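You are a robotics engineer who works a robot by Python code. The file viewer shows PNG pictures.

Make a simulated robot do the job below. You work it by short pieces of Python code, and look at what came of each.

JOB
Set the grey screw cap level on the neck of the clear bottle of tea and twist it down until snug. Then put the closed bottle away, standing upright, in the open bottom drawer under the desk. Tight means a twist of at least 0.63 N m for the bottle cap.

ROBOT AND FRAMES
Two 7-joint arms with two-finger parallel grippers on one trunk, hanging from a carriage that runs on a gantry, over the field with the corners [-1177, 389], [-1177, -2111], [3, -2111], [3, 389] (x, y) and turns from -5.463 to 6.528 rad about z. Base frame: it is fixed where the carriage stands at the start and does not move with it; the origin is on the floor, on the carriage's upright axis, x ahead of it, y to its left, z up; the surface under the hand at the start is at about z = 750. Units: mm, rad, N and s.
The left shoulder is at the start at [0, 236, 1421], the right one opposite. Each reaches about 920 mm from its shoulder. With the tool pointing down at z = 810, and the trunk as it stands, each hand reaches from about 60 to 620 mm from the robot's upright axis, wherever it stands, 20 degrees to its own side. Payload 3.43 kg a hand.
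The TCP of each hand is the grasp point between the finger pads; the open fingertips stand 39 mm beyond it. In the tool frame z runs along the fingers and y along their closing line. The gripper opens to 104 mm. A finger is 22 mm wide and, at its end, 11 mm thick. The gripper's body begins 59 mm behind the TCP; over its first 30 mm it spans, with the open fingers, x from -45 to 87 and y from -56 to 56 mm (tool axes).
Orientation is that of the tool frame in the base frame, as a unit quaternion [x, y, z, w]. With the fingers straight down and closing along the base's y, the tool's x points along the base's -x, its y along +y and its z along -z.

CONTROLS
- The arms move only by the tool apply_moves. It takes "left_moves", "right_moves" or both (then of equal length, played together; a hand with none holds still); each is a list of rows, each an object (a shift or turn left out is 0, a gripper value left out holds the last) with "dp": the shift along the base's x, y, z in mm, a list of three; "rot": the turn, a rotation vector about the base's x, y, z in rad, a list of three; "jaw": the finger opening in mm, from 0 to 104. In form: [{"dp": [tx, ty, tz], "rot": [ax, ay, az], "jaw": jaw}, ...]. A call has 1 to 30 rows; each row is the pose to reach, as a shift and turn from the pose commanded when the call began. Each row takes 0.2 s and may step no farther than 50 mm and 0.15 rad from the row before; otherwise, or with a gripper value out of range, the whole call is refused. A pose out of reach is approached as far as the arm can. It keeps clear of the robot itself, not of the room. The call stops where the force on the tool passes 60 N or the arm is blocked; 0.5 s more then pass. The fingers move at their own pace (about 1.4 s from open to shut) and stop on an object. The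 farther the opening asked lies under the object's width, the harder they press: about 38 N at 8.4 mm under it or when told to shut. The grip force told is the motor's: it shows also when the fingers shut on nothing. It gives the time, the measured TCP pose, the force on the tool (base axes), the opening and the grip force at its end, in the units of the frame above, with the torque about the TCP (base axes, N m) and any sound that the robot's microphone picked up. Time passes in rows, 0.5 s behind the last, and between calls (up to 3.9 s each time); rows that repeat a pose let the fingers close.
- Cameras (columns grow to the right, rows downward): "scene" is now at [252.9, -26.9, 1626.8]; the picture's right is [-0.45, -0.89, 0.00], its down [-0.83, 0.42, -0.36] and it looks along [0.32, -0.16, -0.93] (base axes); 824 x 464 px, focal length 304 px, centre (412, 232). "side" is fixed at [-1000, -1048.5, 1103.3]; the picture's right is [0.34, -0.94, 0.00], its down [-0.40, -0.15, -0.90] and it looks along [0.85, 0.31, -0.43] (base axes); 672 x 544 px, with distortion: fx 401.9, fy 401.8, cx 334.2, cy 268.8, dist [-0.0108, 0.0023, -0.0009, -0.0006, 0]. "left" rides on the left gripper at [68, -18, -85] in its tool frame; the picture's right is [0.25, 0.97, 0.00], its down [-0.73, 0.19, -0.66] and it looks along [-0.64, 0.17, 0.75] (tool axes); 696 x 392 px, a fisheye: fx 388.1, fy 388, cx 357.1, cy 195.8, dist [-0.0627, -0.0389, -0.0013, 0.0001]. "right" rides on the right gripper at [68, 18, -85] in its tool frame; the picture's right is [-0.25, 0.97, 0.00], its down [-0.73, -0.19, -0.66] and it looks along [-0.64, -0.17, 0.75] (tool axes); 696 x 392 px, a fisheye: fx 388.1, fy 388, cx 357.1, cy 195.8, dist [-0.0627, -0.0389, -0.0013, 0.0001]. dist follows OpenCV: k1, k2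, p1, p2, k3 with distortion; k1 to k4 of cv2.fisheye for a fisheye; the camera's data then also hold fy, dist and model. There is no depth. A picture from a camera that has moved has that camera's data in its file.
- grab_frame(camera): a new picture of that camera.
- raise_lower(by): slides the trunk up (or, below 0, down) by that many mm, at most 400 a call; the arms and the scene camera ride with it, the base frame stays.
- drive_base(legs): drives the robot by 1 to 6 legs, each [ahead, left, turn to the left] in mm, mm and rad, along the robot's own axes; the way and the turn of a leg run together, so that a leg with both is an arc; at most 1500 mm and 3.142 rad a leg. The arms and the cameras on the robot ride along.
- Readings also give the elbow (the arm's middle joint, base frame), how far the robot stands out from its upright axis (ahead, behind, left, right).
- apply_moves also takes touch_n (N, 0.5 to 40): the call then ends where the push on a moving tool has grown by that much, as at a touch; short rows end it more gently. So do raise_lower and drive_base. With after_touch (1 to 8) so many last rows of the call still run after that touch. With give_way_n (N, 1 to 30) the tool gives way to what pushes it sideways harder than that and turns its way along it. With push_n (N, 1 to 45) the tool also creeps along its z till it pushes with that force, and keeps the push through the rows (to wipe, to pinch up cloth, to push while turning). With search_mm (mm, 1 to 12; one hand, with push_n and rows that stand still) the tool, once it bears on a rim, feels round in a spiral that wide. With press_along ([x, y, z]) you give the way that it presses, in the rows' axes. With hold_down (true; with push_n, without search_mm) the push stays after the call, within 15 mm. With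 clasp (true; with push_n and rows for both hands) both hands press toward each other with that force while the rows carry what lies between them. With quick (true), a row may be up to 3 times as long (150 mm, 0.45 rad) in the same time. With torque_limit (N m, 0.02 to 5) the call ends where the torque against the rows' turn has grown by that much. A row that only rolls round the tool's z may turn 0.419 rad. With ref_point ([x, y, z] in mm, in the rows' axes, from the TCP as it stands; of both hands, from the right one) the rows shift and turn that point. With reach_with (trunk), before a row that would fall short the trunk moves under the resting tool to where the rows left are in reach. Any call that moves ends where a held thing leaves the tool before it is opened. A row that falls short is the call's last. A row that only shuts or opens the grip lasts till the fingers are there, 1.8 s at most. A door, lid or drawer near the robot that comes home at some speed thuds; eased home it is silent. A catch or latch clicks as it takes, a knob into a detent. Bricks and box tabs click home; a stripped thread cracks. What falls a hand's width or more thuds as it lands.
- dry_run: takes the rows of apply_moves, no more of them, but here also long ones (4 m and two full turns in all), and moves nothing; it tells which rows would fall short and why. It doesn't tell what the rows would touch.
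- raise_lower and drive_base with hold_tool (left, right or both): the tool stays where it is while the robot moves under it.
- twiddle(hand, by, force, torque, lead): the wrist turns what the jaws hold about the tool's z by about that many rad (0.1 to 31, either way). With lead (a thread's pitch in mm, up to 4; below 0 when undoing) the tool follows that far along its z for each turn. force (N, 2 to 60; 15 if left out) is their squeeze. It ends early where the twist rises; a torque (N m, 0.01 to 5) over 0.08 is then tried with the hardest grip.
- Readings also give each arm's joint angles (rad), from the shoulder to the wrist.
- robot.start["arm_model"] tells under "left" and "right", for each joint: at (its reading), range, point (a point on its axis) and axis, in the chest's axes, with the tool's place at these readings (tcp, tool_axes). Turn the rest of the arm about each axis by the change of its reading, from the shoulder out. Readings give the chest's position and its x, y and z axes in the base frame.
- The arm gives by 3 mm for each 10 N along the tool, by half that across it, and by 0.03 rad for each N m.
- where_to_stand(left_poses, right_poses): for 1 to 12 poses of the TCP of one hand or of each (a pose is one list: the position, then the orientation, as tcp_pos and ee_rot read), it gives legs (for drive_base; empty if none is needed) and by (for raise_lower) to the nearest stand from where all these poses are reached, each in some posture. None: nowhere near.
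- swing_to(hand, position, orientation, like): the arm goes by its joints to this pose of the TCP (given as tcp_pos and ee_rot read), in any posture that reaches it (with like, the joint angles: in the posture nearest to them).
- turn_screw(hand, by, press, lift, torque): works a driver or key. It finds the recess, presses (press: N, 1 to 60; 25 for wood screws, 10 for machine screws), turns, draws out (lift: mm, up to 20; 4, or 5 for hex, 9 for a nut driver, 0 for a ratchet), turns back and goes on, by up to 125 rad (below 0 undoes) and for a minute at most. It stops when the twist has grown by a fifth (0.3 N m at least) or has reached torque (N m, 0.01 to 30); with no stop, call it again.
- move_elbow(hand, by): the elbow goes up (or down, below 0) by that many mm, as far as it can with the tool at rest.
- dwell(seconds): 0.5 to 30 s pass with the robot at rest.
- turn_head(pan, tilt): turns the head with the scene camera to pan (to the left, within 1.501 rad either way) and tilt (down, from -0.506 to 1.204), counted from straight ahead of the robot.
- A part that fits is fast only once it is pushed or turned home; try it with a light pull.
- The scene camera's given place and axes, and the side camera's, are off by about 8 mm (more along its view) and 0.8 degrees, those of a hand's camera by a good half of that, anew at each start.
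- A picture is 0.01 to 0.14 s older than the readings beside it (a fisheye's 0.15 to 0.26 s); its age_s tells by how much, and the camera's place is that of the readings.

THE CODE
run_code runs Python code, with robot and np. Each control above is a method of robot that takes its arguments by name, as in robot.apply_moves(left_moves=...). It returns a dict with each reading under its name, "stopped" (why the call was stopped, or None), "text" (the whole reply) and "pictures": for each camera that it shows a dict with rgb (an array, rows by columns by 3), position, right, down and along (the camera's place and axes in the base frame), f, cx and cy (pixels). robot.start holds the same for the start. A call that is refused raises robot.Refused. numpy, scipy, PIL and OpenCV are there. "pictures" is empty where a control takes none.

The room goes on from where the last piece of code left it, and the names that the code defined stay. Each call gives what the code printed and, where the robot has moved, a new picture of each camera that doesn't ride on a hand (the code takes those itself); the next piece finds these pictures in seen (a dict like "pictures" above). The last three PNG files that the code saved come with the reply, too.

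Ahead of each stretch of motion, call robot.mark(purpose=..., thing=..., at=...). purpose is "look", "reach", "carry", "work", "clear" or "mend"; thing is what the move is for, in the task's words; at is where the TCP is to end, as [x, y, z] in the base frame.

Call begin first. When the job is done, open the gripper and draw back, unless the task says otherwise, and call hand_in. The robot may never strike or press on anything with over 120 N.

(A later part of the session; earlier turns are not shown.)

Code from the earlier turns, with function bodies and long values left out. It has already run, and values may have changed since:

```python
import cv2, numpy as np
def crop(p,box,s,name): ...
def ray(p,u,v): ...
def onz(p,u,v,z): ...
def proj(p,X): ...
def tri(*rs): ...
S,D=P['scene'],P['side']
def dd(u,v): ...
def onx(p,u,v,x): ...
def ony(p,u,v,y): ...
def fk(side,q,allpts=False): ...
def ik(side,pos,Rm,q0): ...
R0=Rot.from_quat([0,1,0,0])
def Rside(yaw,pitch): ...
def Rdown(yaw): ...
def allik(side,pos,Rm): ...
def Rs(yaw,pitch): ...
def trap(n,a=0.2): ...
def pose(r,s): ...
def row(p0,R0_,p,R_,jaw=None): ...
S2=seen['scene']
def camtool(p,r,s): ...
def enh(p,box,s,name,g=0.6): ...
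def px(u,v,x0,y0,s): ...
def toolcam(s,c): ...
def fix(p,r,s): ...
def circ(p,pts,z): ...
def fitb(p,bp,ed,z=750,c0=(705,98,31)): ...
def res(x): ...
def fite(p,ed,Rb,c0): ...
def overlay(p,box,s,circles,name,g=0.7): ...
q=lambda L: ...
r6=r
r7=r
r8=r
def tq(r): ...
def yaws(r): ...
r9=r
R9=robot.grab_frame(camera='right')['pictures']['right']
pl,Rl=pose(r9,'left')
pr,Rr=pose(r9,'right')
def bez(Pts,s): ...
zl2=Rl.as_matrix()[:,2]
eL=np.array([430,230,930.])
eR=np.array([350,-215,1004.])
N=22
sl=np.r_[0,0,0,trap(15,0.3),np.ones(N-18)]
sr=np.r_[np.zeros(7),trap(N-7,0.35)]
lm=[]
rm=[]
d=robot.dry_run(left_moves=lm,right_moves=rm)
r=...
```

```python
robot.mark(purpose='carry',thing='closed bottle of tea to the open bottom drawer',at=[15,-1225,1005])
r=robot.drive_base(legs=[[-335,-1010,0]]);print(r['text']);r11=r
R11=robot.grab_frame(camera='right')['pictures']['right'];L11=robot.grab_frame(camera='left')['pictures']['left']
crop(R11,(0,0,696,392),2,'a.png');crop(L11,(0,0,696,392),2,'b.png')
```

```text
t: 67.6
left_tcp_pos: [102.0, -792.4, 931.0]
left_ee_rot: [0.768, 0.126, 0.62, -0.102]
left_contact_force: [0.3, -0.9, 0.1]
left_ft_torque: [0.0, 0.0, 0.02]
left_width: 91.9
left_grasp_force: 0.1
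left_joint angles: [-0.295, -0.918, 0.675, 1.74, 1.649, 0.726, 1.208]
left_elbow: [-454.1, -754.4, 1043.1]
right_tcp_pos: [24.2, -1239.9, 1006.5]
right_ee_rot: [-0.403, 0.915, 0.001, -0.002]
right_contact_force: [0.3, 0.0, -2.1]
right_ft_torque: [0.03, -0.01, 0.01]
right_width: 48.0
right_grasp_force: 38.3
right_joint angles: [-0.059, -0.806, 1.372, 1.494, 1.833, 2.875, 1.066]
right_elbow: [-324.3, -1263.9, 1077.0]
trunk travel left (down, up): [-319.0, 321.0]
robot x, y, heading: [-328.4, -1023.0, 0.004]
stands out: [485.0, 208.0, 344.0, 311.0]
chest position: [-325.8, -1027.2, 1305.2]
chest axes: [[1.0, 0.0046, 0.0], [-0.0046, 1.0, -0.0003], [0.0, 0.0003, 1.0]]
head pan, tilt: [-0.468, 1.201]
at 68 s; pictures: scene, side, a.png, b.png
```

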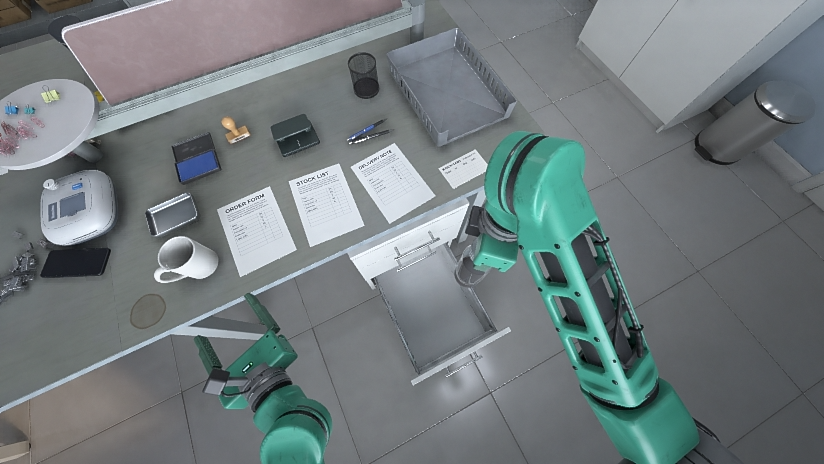

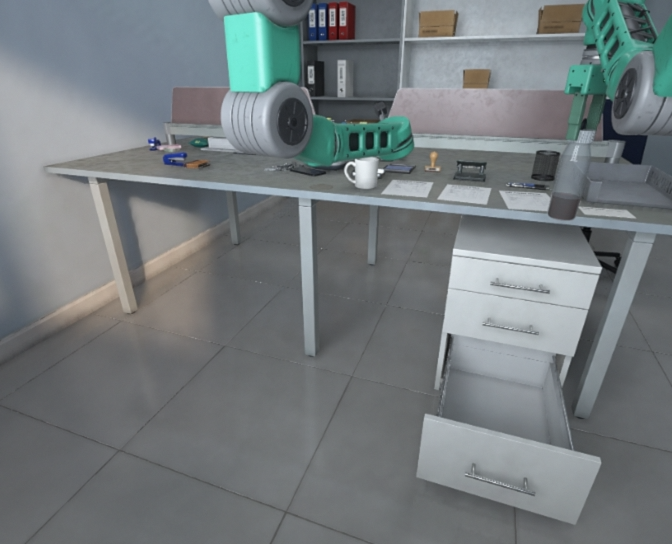

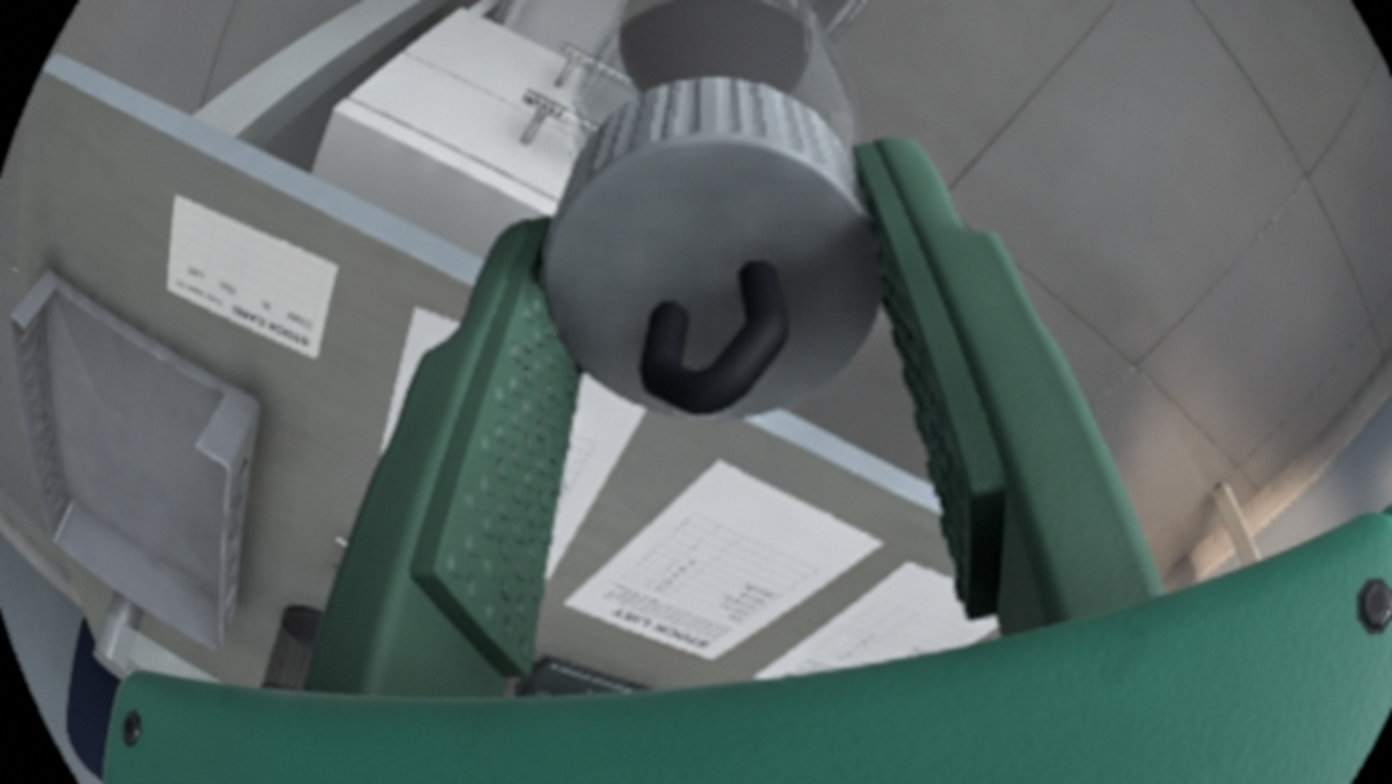

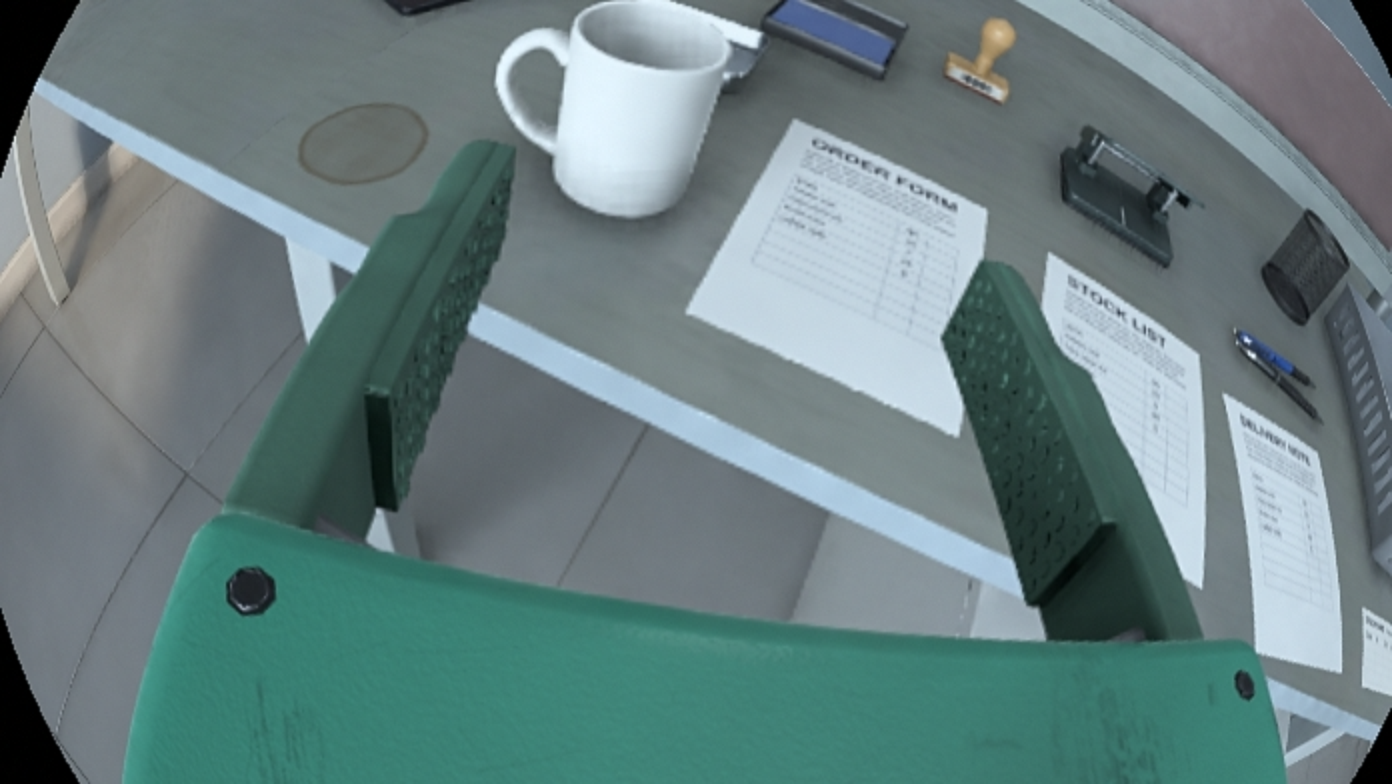

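```python
S11=seen['scene'];L11c=fix(L11,r11,'left');R11c=fix(R11,r11,'right')
print('desk edge',onz(L11c,245,153,749),onz(L11c,500,275,749),onz(R11c,100,60,749),onz(S11,250,291,749))
enh(S11,(335,185,525,395),5,'a.png',1)
print(tri(ray(S11,412,385),ray(S2,*px(640,812,590,200,6))),tri(ray(S11,511,331),ray(S2,*px(1112,512,590,200,6))))
```

```text
desk edge [ 227.348 -669.938  749.   ] [ 229.21  -931.691  749.   ] [  209.068 -1457.77    749.   ] [ 230.623 -750.569  749.   ]
(array([-177.241, -999.46 ,  307.696]), [0.8010260293400477, 0.8010260293402194]) (array([ -178.624, -1413.872,   311.801]), [0.6864305480931623, 0.6864305480931691])
at 68 s; pictures: a.png
```

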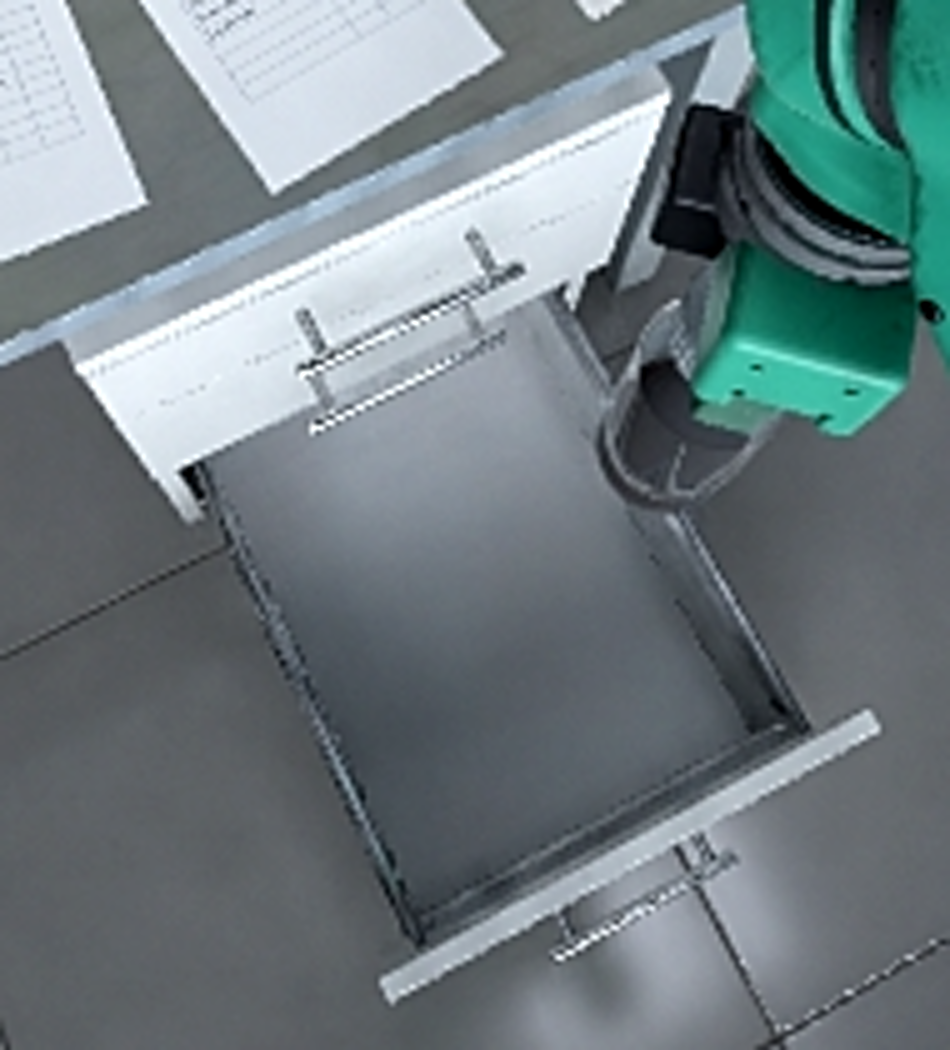

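```python
a=lambda u,v:ray(S11,*px(u,v,335,185,5));b=lambda u,v:ray(S2,*px(u,v,590,200,6));c=lambda u,v:ray(D,*dd(u,v))
print('floor corner',tri(a(752,737),b(738,553)))
print('front L',tri(a(392,1003),b(640,812)),tri(a(392,1003),c(86,762)))
print('front R',tri(a(880,730),b(1112,512)),tri(a(880,730),c(704,918)))
print('rod R',tri(a(808,732),b(960,528)),'rod L',tri(a(420,945),b(585,765)))
print('cab',tri(a(78,366),c(186,172)),tri(a(668,88),c(707,237)),'handle',tri(a(300,373),c(317,290)),'foot',tri(a(190,522),c(122,662)))
robot.mark(purpose='carry',thing='closed bottle of tea into the open bottom drawer',at=[15,-1215,280])
r=robot.raise_lower(by=-300);print(r['text']);r12=r
```

```text
floor corner (array([ -147.946, -1372.48 ,   103.982]), [2.225826948291477, 2.225826948291568])
front L (array([ -179.166, -1002.379,   303.933]), [0.2173705682640338, 0.21737056826394388]) (array([ -179.624, -1003.394,   296.083]), [1.2657058977098998, 1.2657058977099647])
front R (array([ -177.413, -1412.701,   313.026]), [0.12284213142223167, 0.12284213142225994]) (array([ -178.518, -1416.132,   295.799]), [1.7431141301436308, 1.7431141301437725])
rod R (array([ -158.913, -1378.857,   253.974]), [0.5629889959120411, 0.5629889959120451]) rod L (array([ -159.378, -1036.246,   249.925]), [1.3987561648556701, 1.3987561648557276])
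cab (array([  248.779, -1000.496,   608.995]), [1.1709949499600112, 1.170994949960233]) (array([  251.763, -1421.539,   608.716]), [0.29609615257156024, 0.2960961525718957]) handle (array([  206.168, -1126.922,   530.131]), [1.1950623728910967, 1.1950623728910925]) foot (array([  263.495, -1004.109,    17.517]), [1.0434985175173856, 1.0434985175173537])
t: 71.7
left_tcp_pos: [102.5, -792.7, 630.6]
left_ee_rot: [0.769, 0.127, 0.619, -0.102]
left_contact_force: [-0.2, 0.6, -0.2]
left_ft_torque: [0.01, -0.03, 0.02]
left_width: 91.9
left_grasp_force: 0.1
left_joint angles: [-0.295, -0.901, 0.646, 1.754, 1.649, 0.726, 1.208]
left_elbow: [-453.5, -748.4, 740.7]
right_tcp_pos: [24.0, -1239.4, 707.5]
right_ee_rot: [-0.403, 0.915, 0.001, -0.002]
right_contact_force: [0.3, 0.7, -2.0]
right_ft_torque: [0.03, 0.0, 0.03]
right_width: 48.0
right_grasp_force: 38.3
right_joint angles: [-0.059, -0.801, 1.36, 1.501, 1.831, 2.878, 1.065]
right_elbow: [-323.9, -1263.5, 776.4]
trunk travel left (down, up): [-19.0, 621.0]
robot x, y, heading: [-328.5, -1022.9, 0.004]
stands out: [485.0, 207.0, 344.0, 311.0]
chest position: [-326.2, -1025.7, 1006.8]
chest axes: [[1.0, 0.0046, -0.0001], [-0.0046, 1.0, 0.0], [0.0001, 0.0, 1.0]]
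head pan, tilt: [-0.468, 1.201]
at 72 s; pictures: scene, side
```

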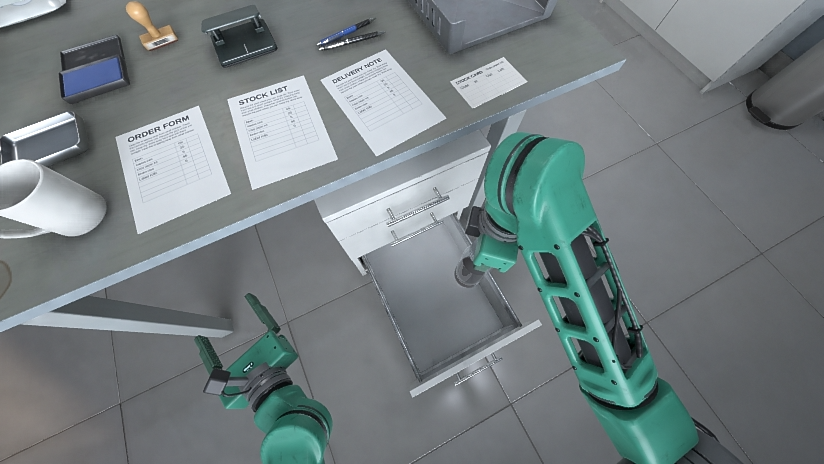

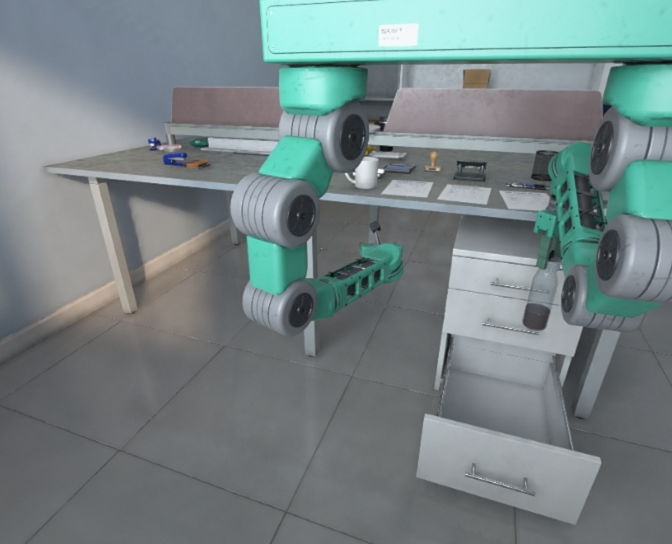

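```python
pr,Rr=pose(r12,'right');tgt=np.array([20,-1215,328.])
rm=[{'dp':((tgt-pr)*np.array([min(1,1.6*s),min(1,1.6*s),s])).tolist()} for s in trap(15,0.35)]
d=robot.dry_run(right_moves=rm+[{'dp':(tgt-pr+[0,0,-70]).tolist()}]);print(d['text'])
if 'every row' in d['text']:
    robot.mark(purpose='carry',thing='closed bottle of tea into the open bottom drawer',at=[20,-1215,294])
    r=robot.apply_moves(right_moves=rm);print(r['right_tcp_pos'],r['right_contact_force'],r['stopped'])
    if not r['stopped']:
        r=robot.apply_moves(right_moves=[{'dp':[0,0,-2.5*(i+1)]} for i in range(28)],touch_n=3);print(r['text']);r13=r
        R13=robot.grab_frame(camera='right')['pictures']['right'];crop(R13,(0,0,696,392),2,'a.png')
        D13=robot.grab_frame(camera='side')['pictures']['side'];enh(D13,(420,290,620,480),5,'b.png',1)
```

```text
every row is in reach
[19.6, -1216.8, 325.3] [0.3, -0.6, -2.5] None
t: 80.0
left_tcp_pos: [102.6, -792.8, 630.2]
left_ee_rot: [0.768, 0.125, 0.62, -0.101]
left_contact_force: [-0.1, 0.1, 1.0]
left_ft_torque: [-0.03, 0.02, -0.02]
left_width: 91.9
left_grasp_force: 0.0
left_joint angles: [-0.295, -0.904, 0.649, 1.758, 1.655, 0.728, 1.199]
left_elbow: [-456.1, -748.7, 737.2]
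right_tcp_pos: [20.0, -1216.0, 278.8]
right_ee_rot: [-0.403, 0.915, 0.001, -0.002]
right_contact_force: [0.1, -0.7, -2.0]
right_ft_torque: [0.01, 0.03, -0.03]
right_width: 48.0
right_grasp_force: 37.9
right_joint angles: [-0.131, -0.166, 0.262, 1.031, 2.766, 1.337, 2.072]
right_elbow: [-299.9, -1259.1, 689.4]
right joints allow a turn about the tool's z of: [0.873, -5.061]
trunk travel left (down, up): [-18.0, 622.0]
robot x, y, heading: [-328.5, -1022.9, 0.004]
stands out: [485.0, 207.0, 344.0, 315.0]
chest position: [-327.4, -1025.1, 1004.5]
chest axes: [[1.0, 0.0046, -0.0001], [-0.0046, 1.0, 0.0001], [0.0001, -0.0001, 1.0]]
head pan, tilt: [-0.468, 1.201]
stopped in row 21 (right hand): the force on the tool changed by as much as was asked; the commanded pose now lies on the row's line, as far along as the tool got
at 80 s; pictures: scene, side, a.png, b.png
```

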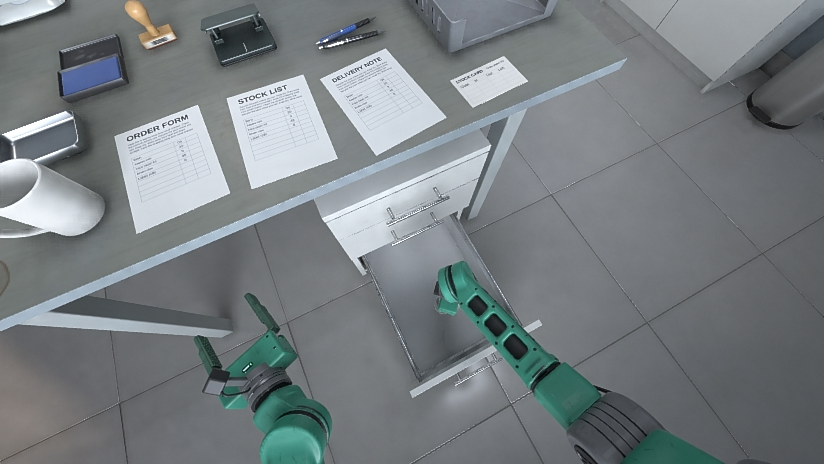

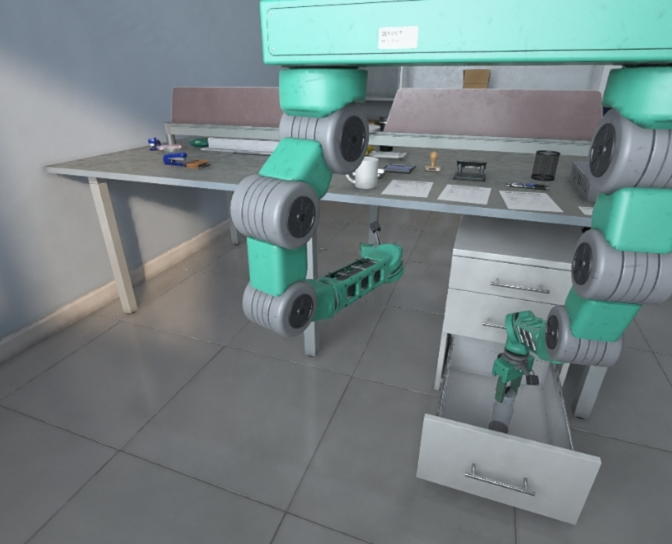

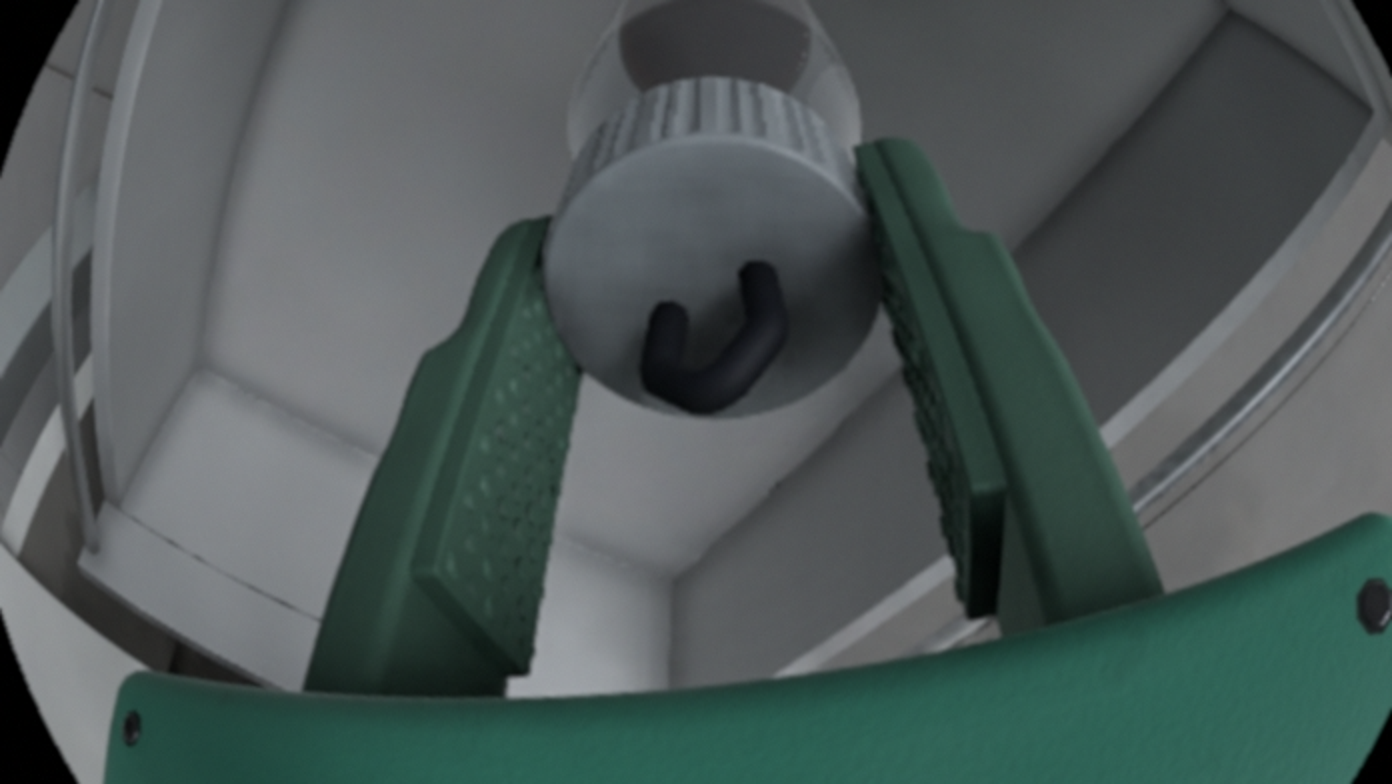

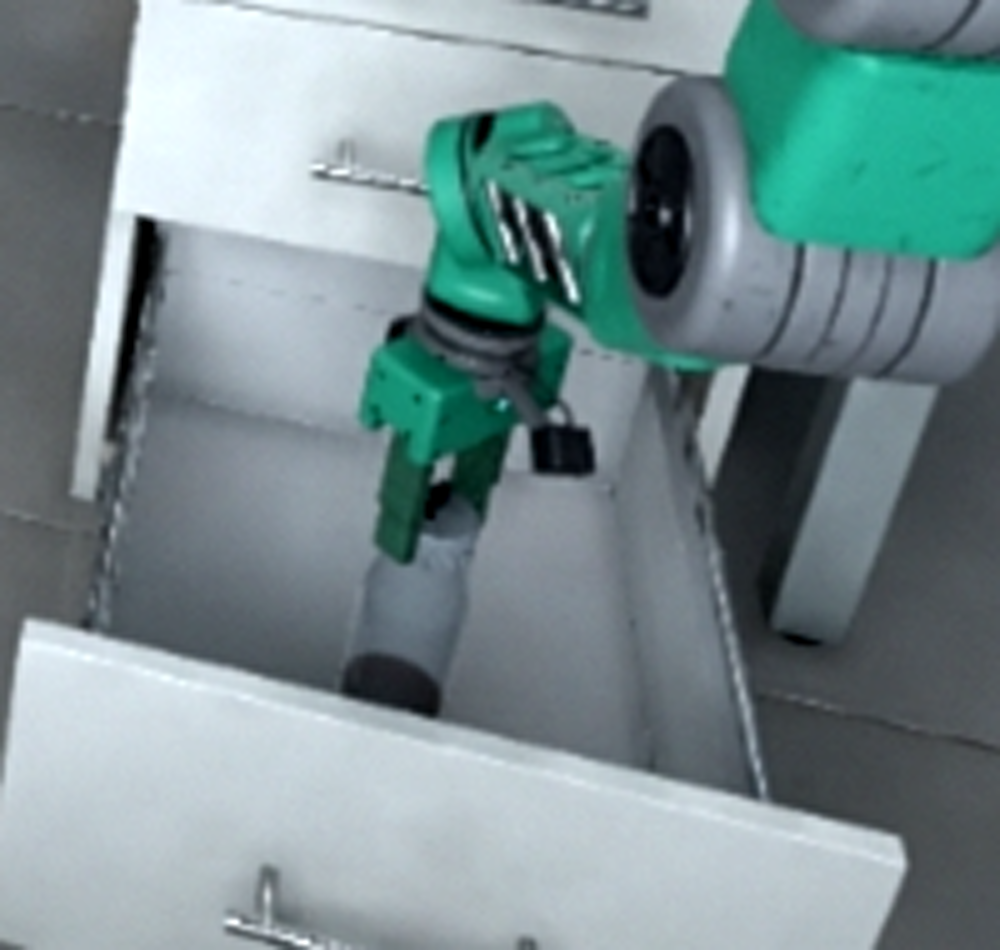

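```python
robot.mark(purpose='carry',thing='closed bottle of tea onto the drawer floor',at=[20,-1216,277])
r=robot.apply_moves(right_moves=[{'dp':[0,0,-1.6]}]);print(r['right_tcp_pos'],r['right_contact_force'],r['right_ft_torque'])
if r['right_contact_force'][2]>-0.5:
    robot.mark(purpose='clear',thing='closed bottle of tea',at=[-20,-1225,520])
    r=robot.apply_moves(right_moves=[{'jaw':80}]);print(r['right_width'],r['right_contact_force'])
    if r['right_width']>70:
        r=robot.apply_moves(right_moves=[{'dp':[-40*s**3,-9*s**3,242*s]} for s in trap(10,0.35)]);print(r['text']);r14=r
        R14=robot.grab_frame(camera='right')['pictures']['right'];crop(R14,(0,0,696,392),2,'a.png')
        D14=robot.grab_frame(camera='side')['pictures']['side'];enh(D14,(420,290,620,480),5,'b.png',1)
        S14=robot.grab_frame(camera='scene')['pictures']['scene'];enh(S14,(350,210,550,400),5,'c.png',1)
```

```text
[20.8, -1214.9, 277.6] [-0.7, 0.2, 3.8] [-0.01, 0.06, 0.0]
80.3 [-0.3, 0.0, -0.7]
t: 84.5
left_tcp_pos: [102.8, -792.9, 630.2]
left_ee_rot: [0.768, 0.125, 0.62, -0.101]
left_contact_force: [0.0, -1.1, 0.8]
left_ft_torque: [0.02, -0.01, 0.02]
left_width: 91.9
left_grasp_force: 0.0
left_joint angles: [-0.295, -0.904, 0.649, 1.758, 1.655, 0.728, 1.199]
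left_elbow: [-456.1, -748.7, 737.2]
right_tcp_pos: [-18.2, -1223.0, 518.5]
right_ee_rot: [-0.403, 0.915, 0.001, -0.002]
right_contact_force: [-0.1, 0.1, 0.1]
right_ft_torque: [0.01, -0.03, 0.02]
right_width: 80.3
right_grasp_force: 0.0
right_joint angles: [-0.117, -0.698, 0.682, 1.723, 2.414, 2.119, 1.707]
right_elbow: [-393.0, -1271.2, 719.3]
right joints allow a turn about the tool's z of: [1.222, -4.712]
trunk travel left (down, up): [-19.0, 621.0]
robot x, y, heading: [-328.5, -1022.9, 0.004]
stands out: [485.0, 207.0, 344.0, 315.0]
chest position: [-327.2, -1025.1, 1004.5]
chest axes: [[1.0, 0.0046, 0.0], [-0.0046, 1.0, 0.0], [0.0, 0.0, 1.0]]
head pan, tilt: [-0.468, 1.201]
at 85 s; pictures: scene, side, a.png, b.png, c.png
```

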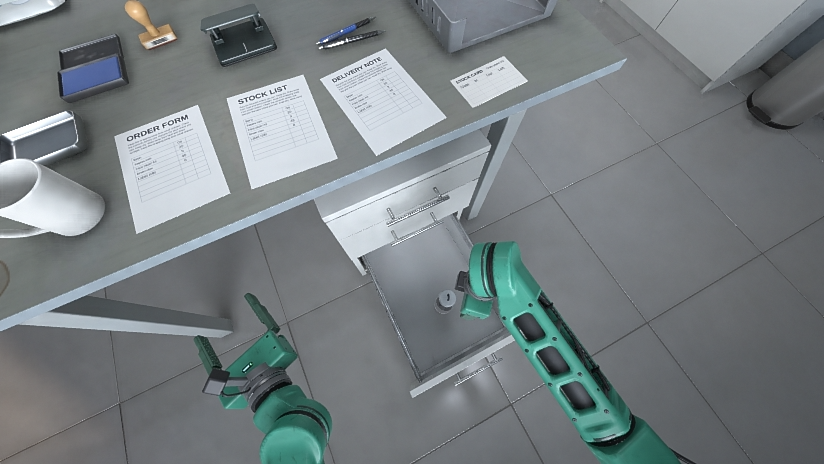

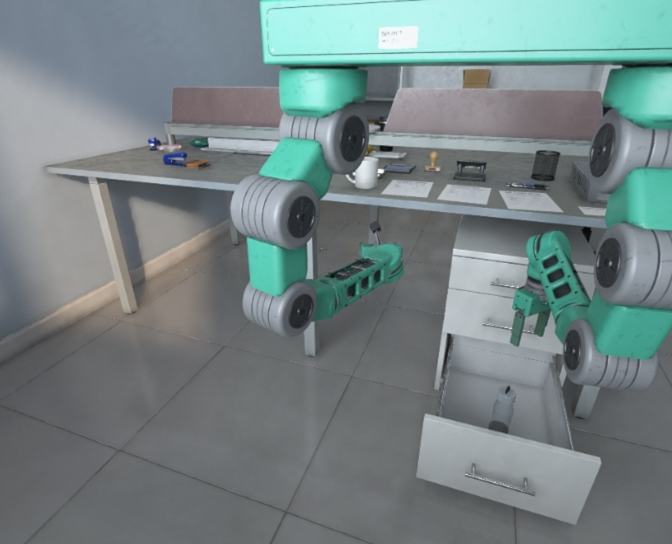

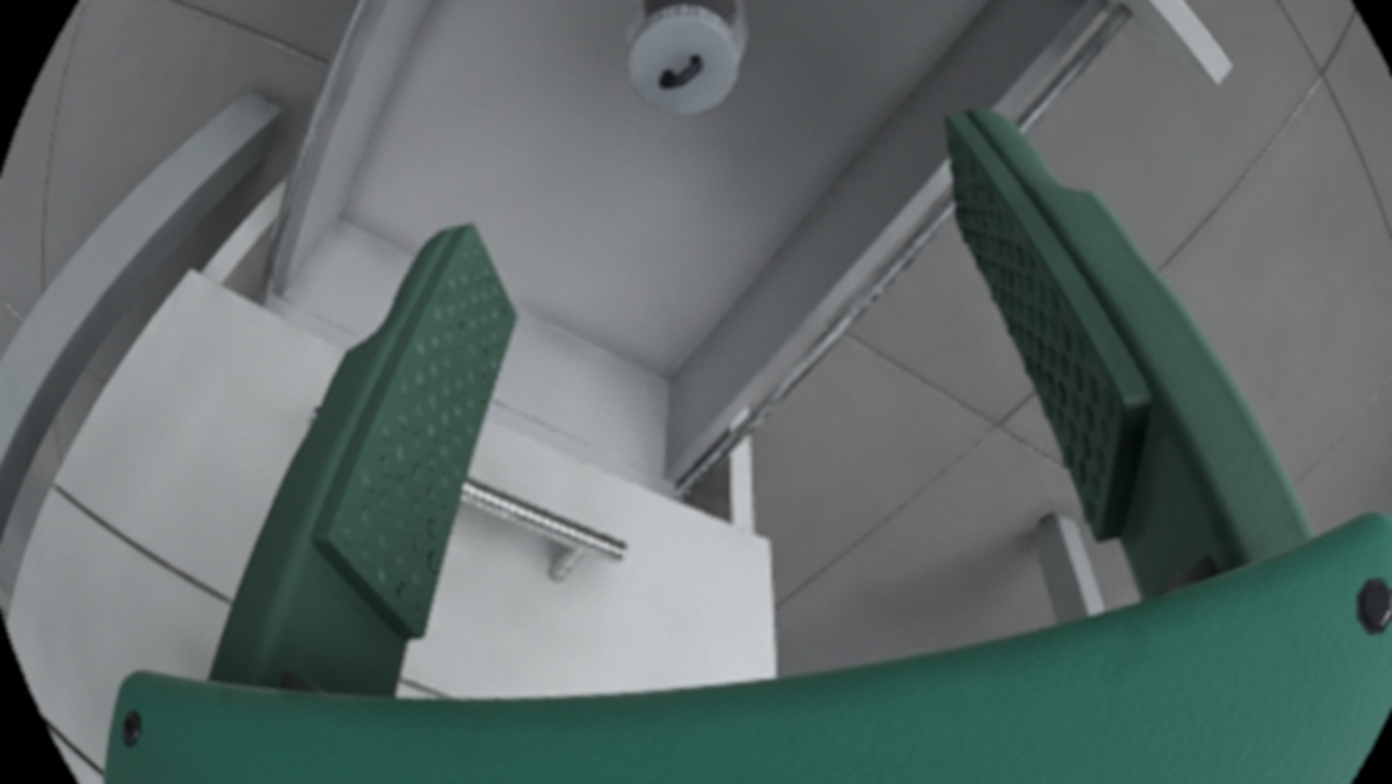

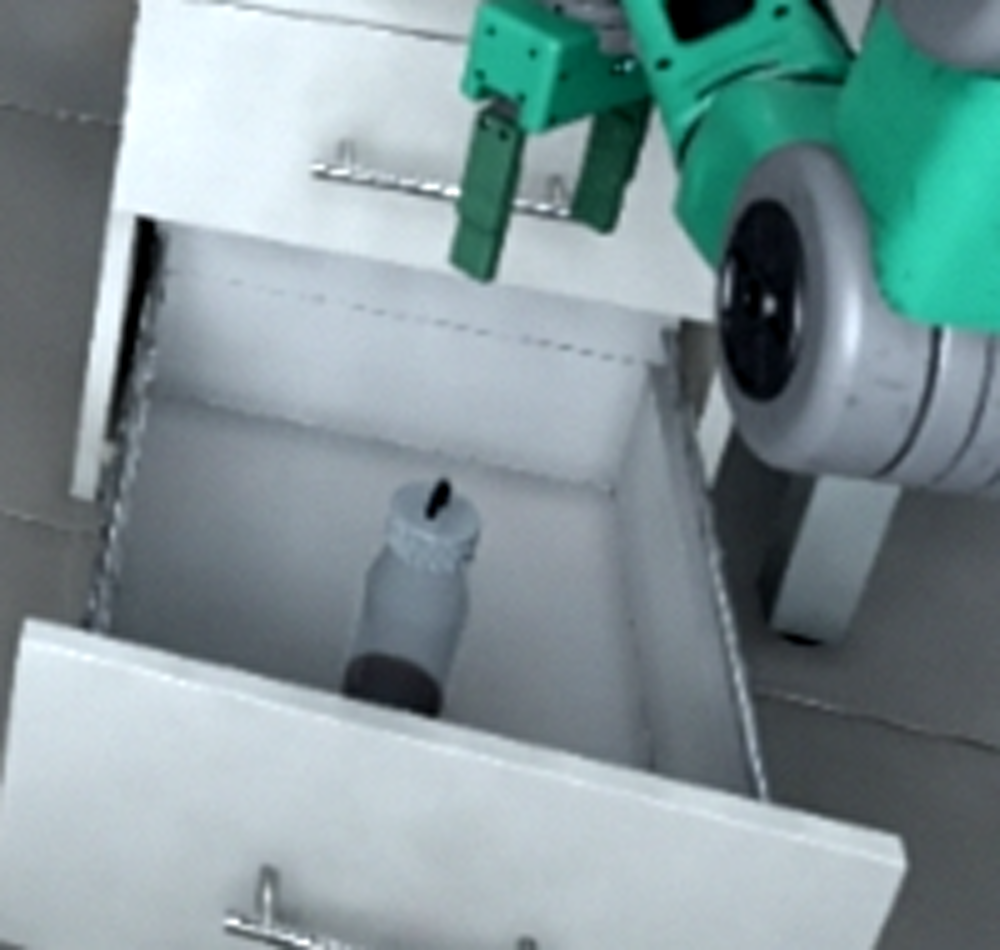

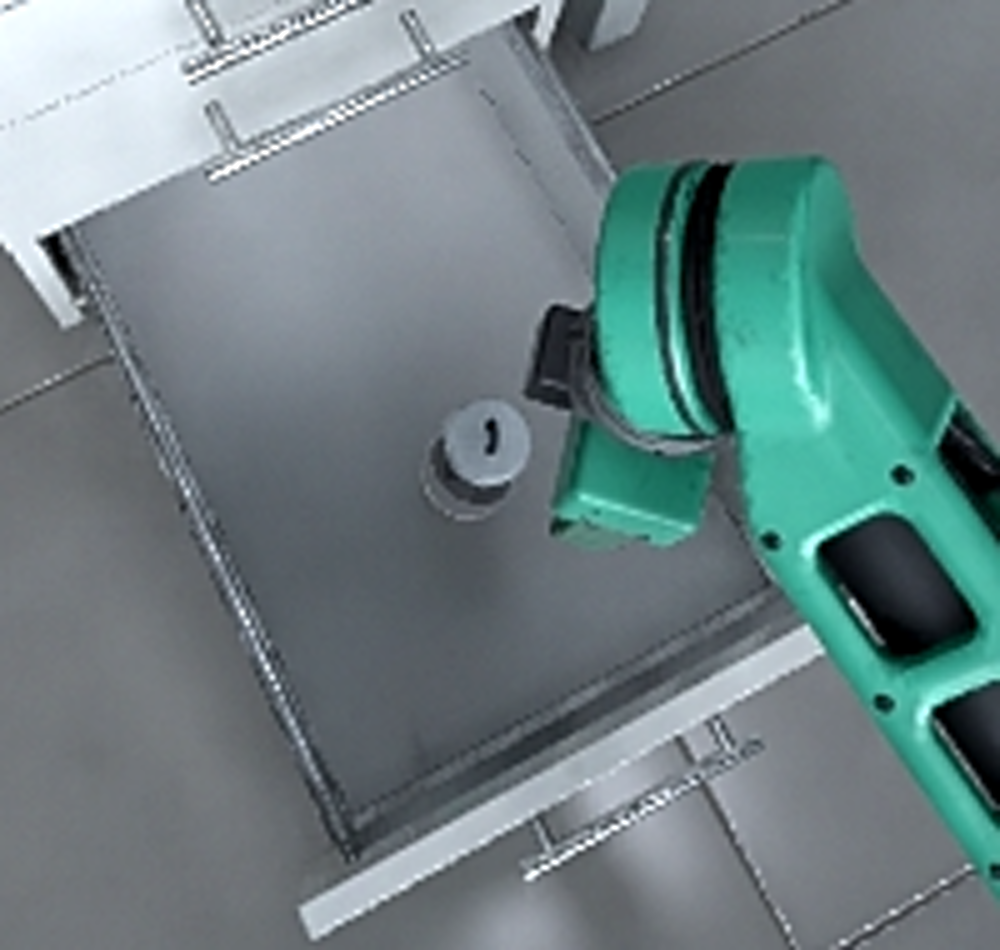

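Request:
hand_in()

```text
Handed in.
```

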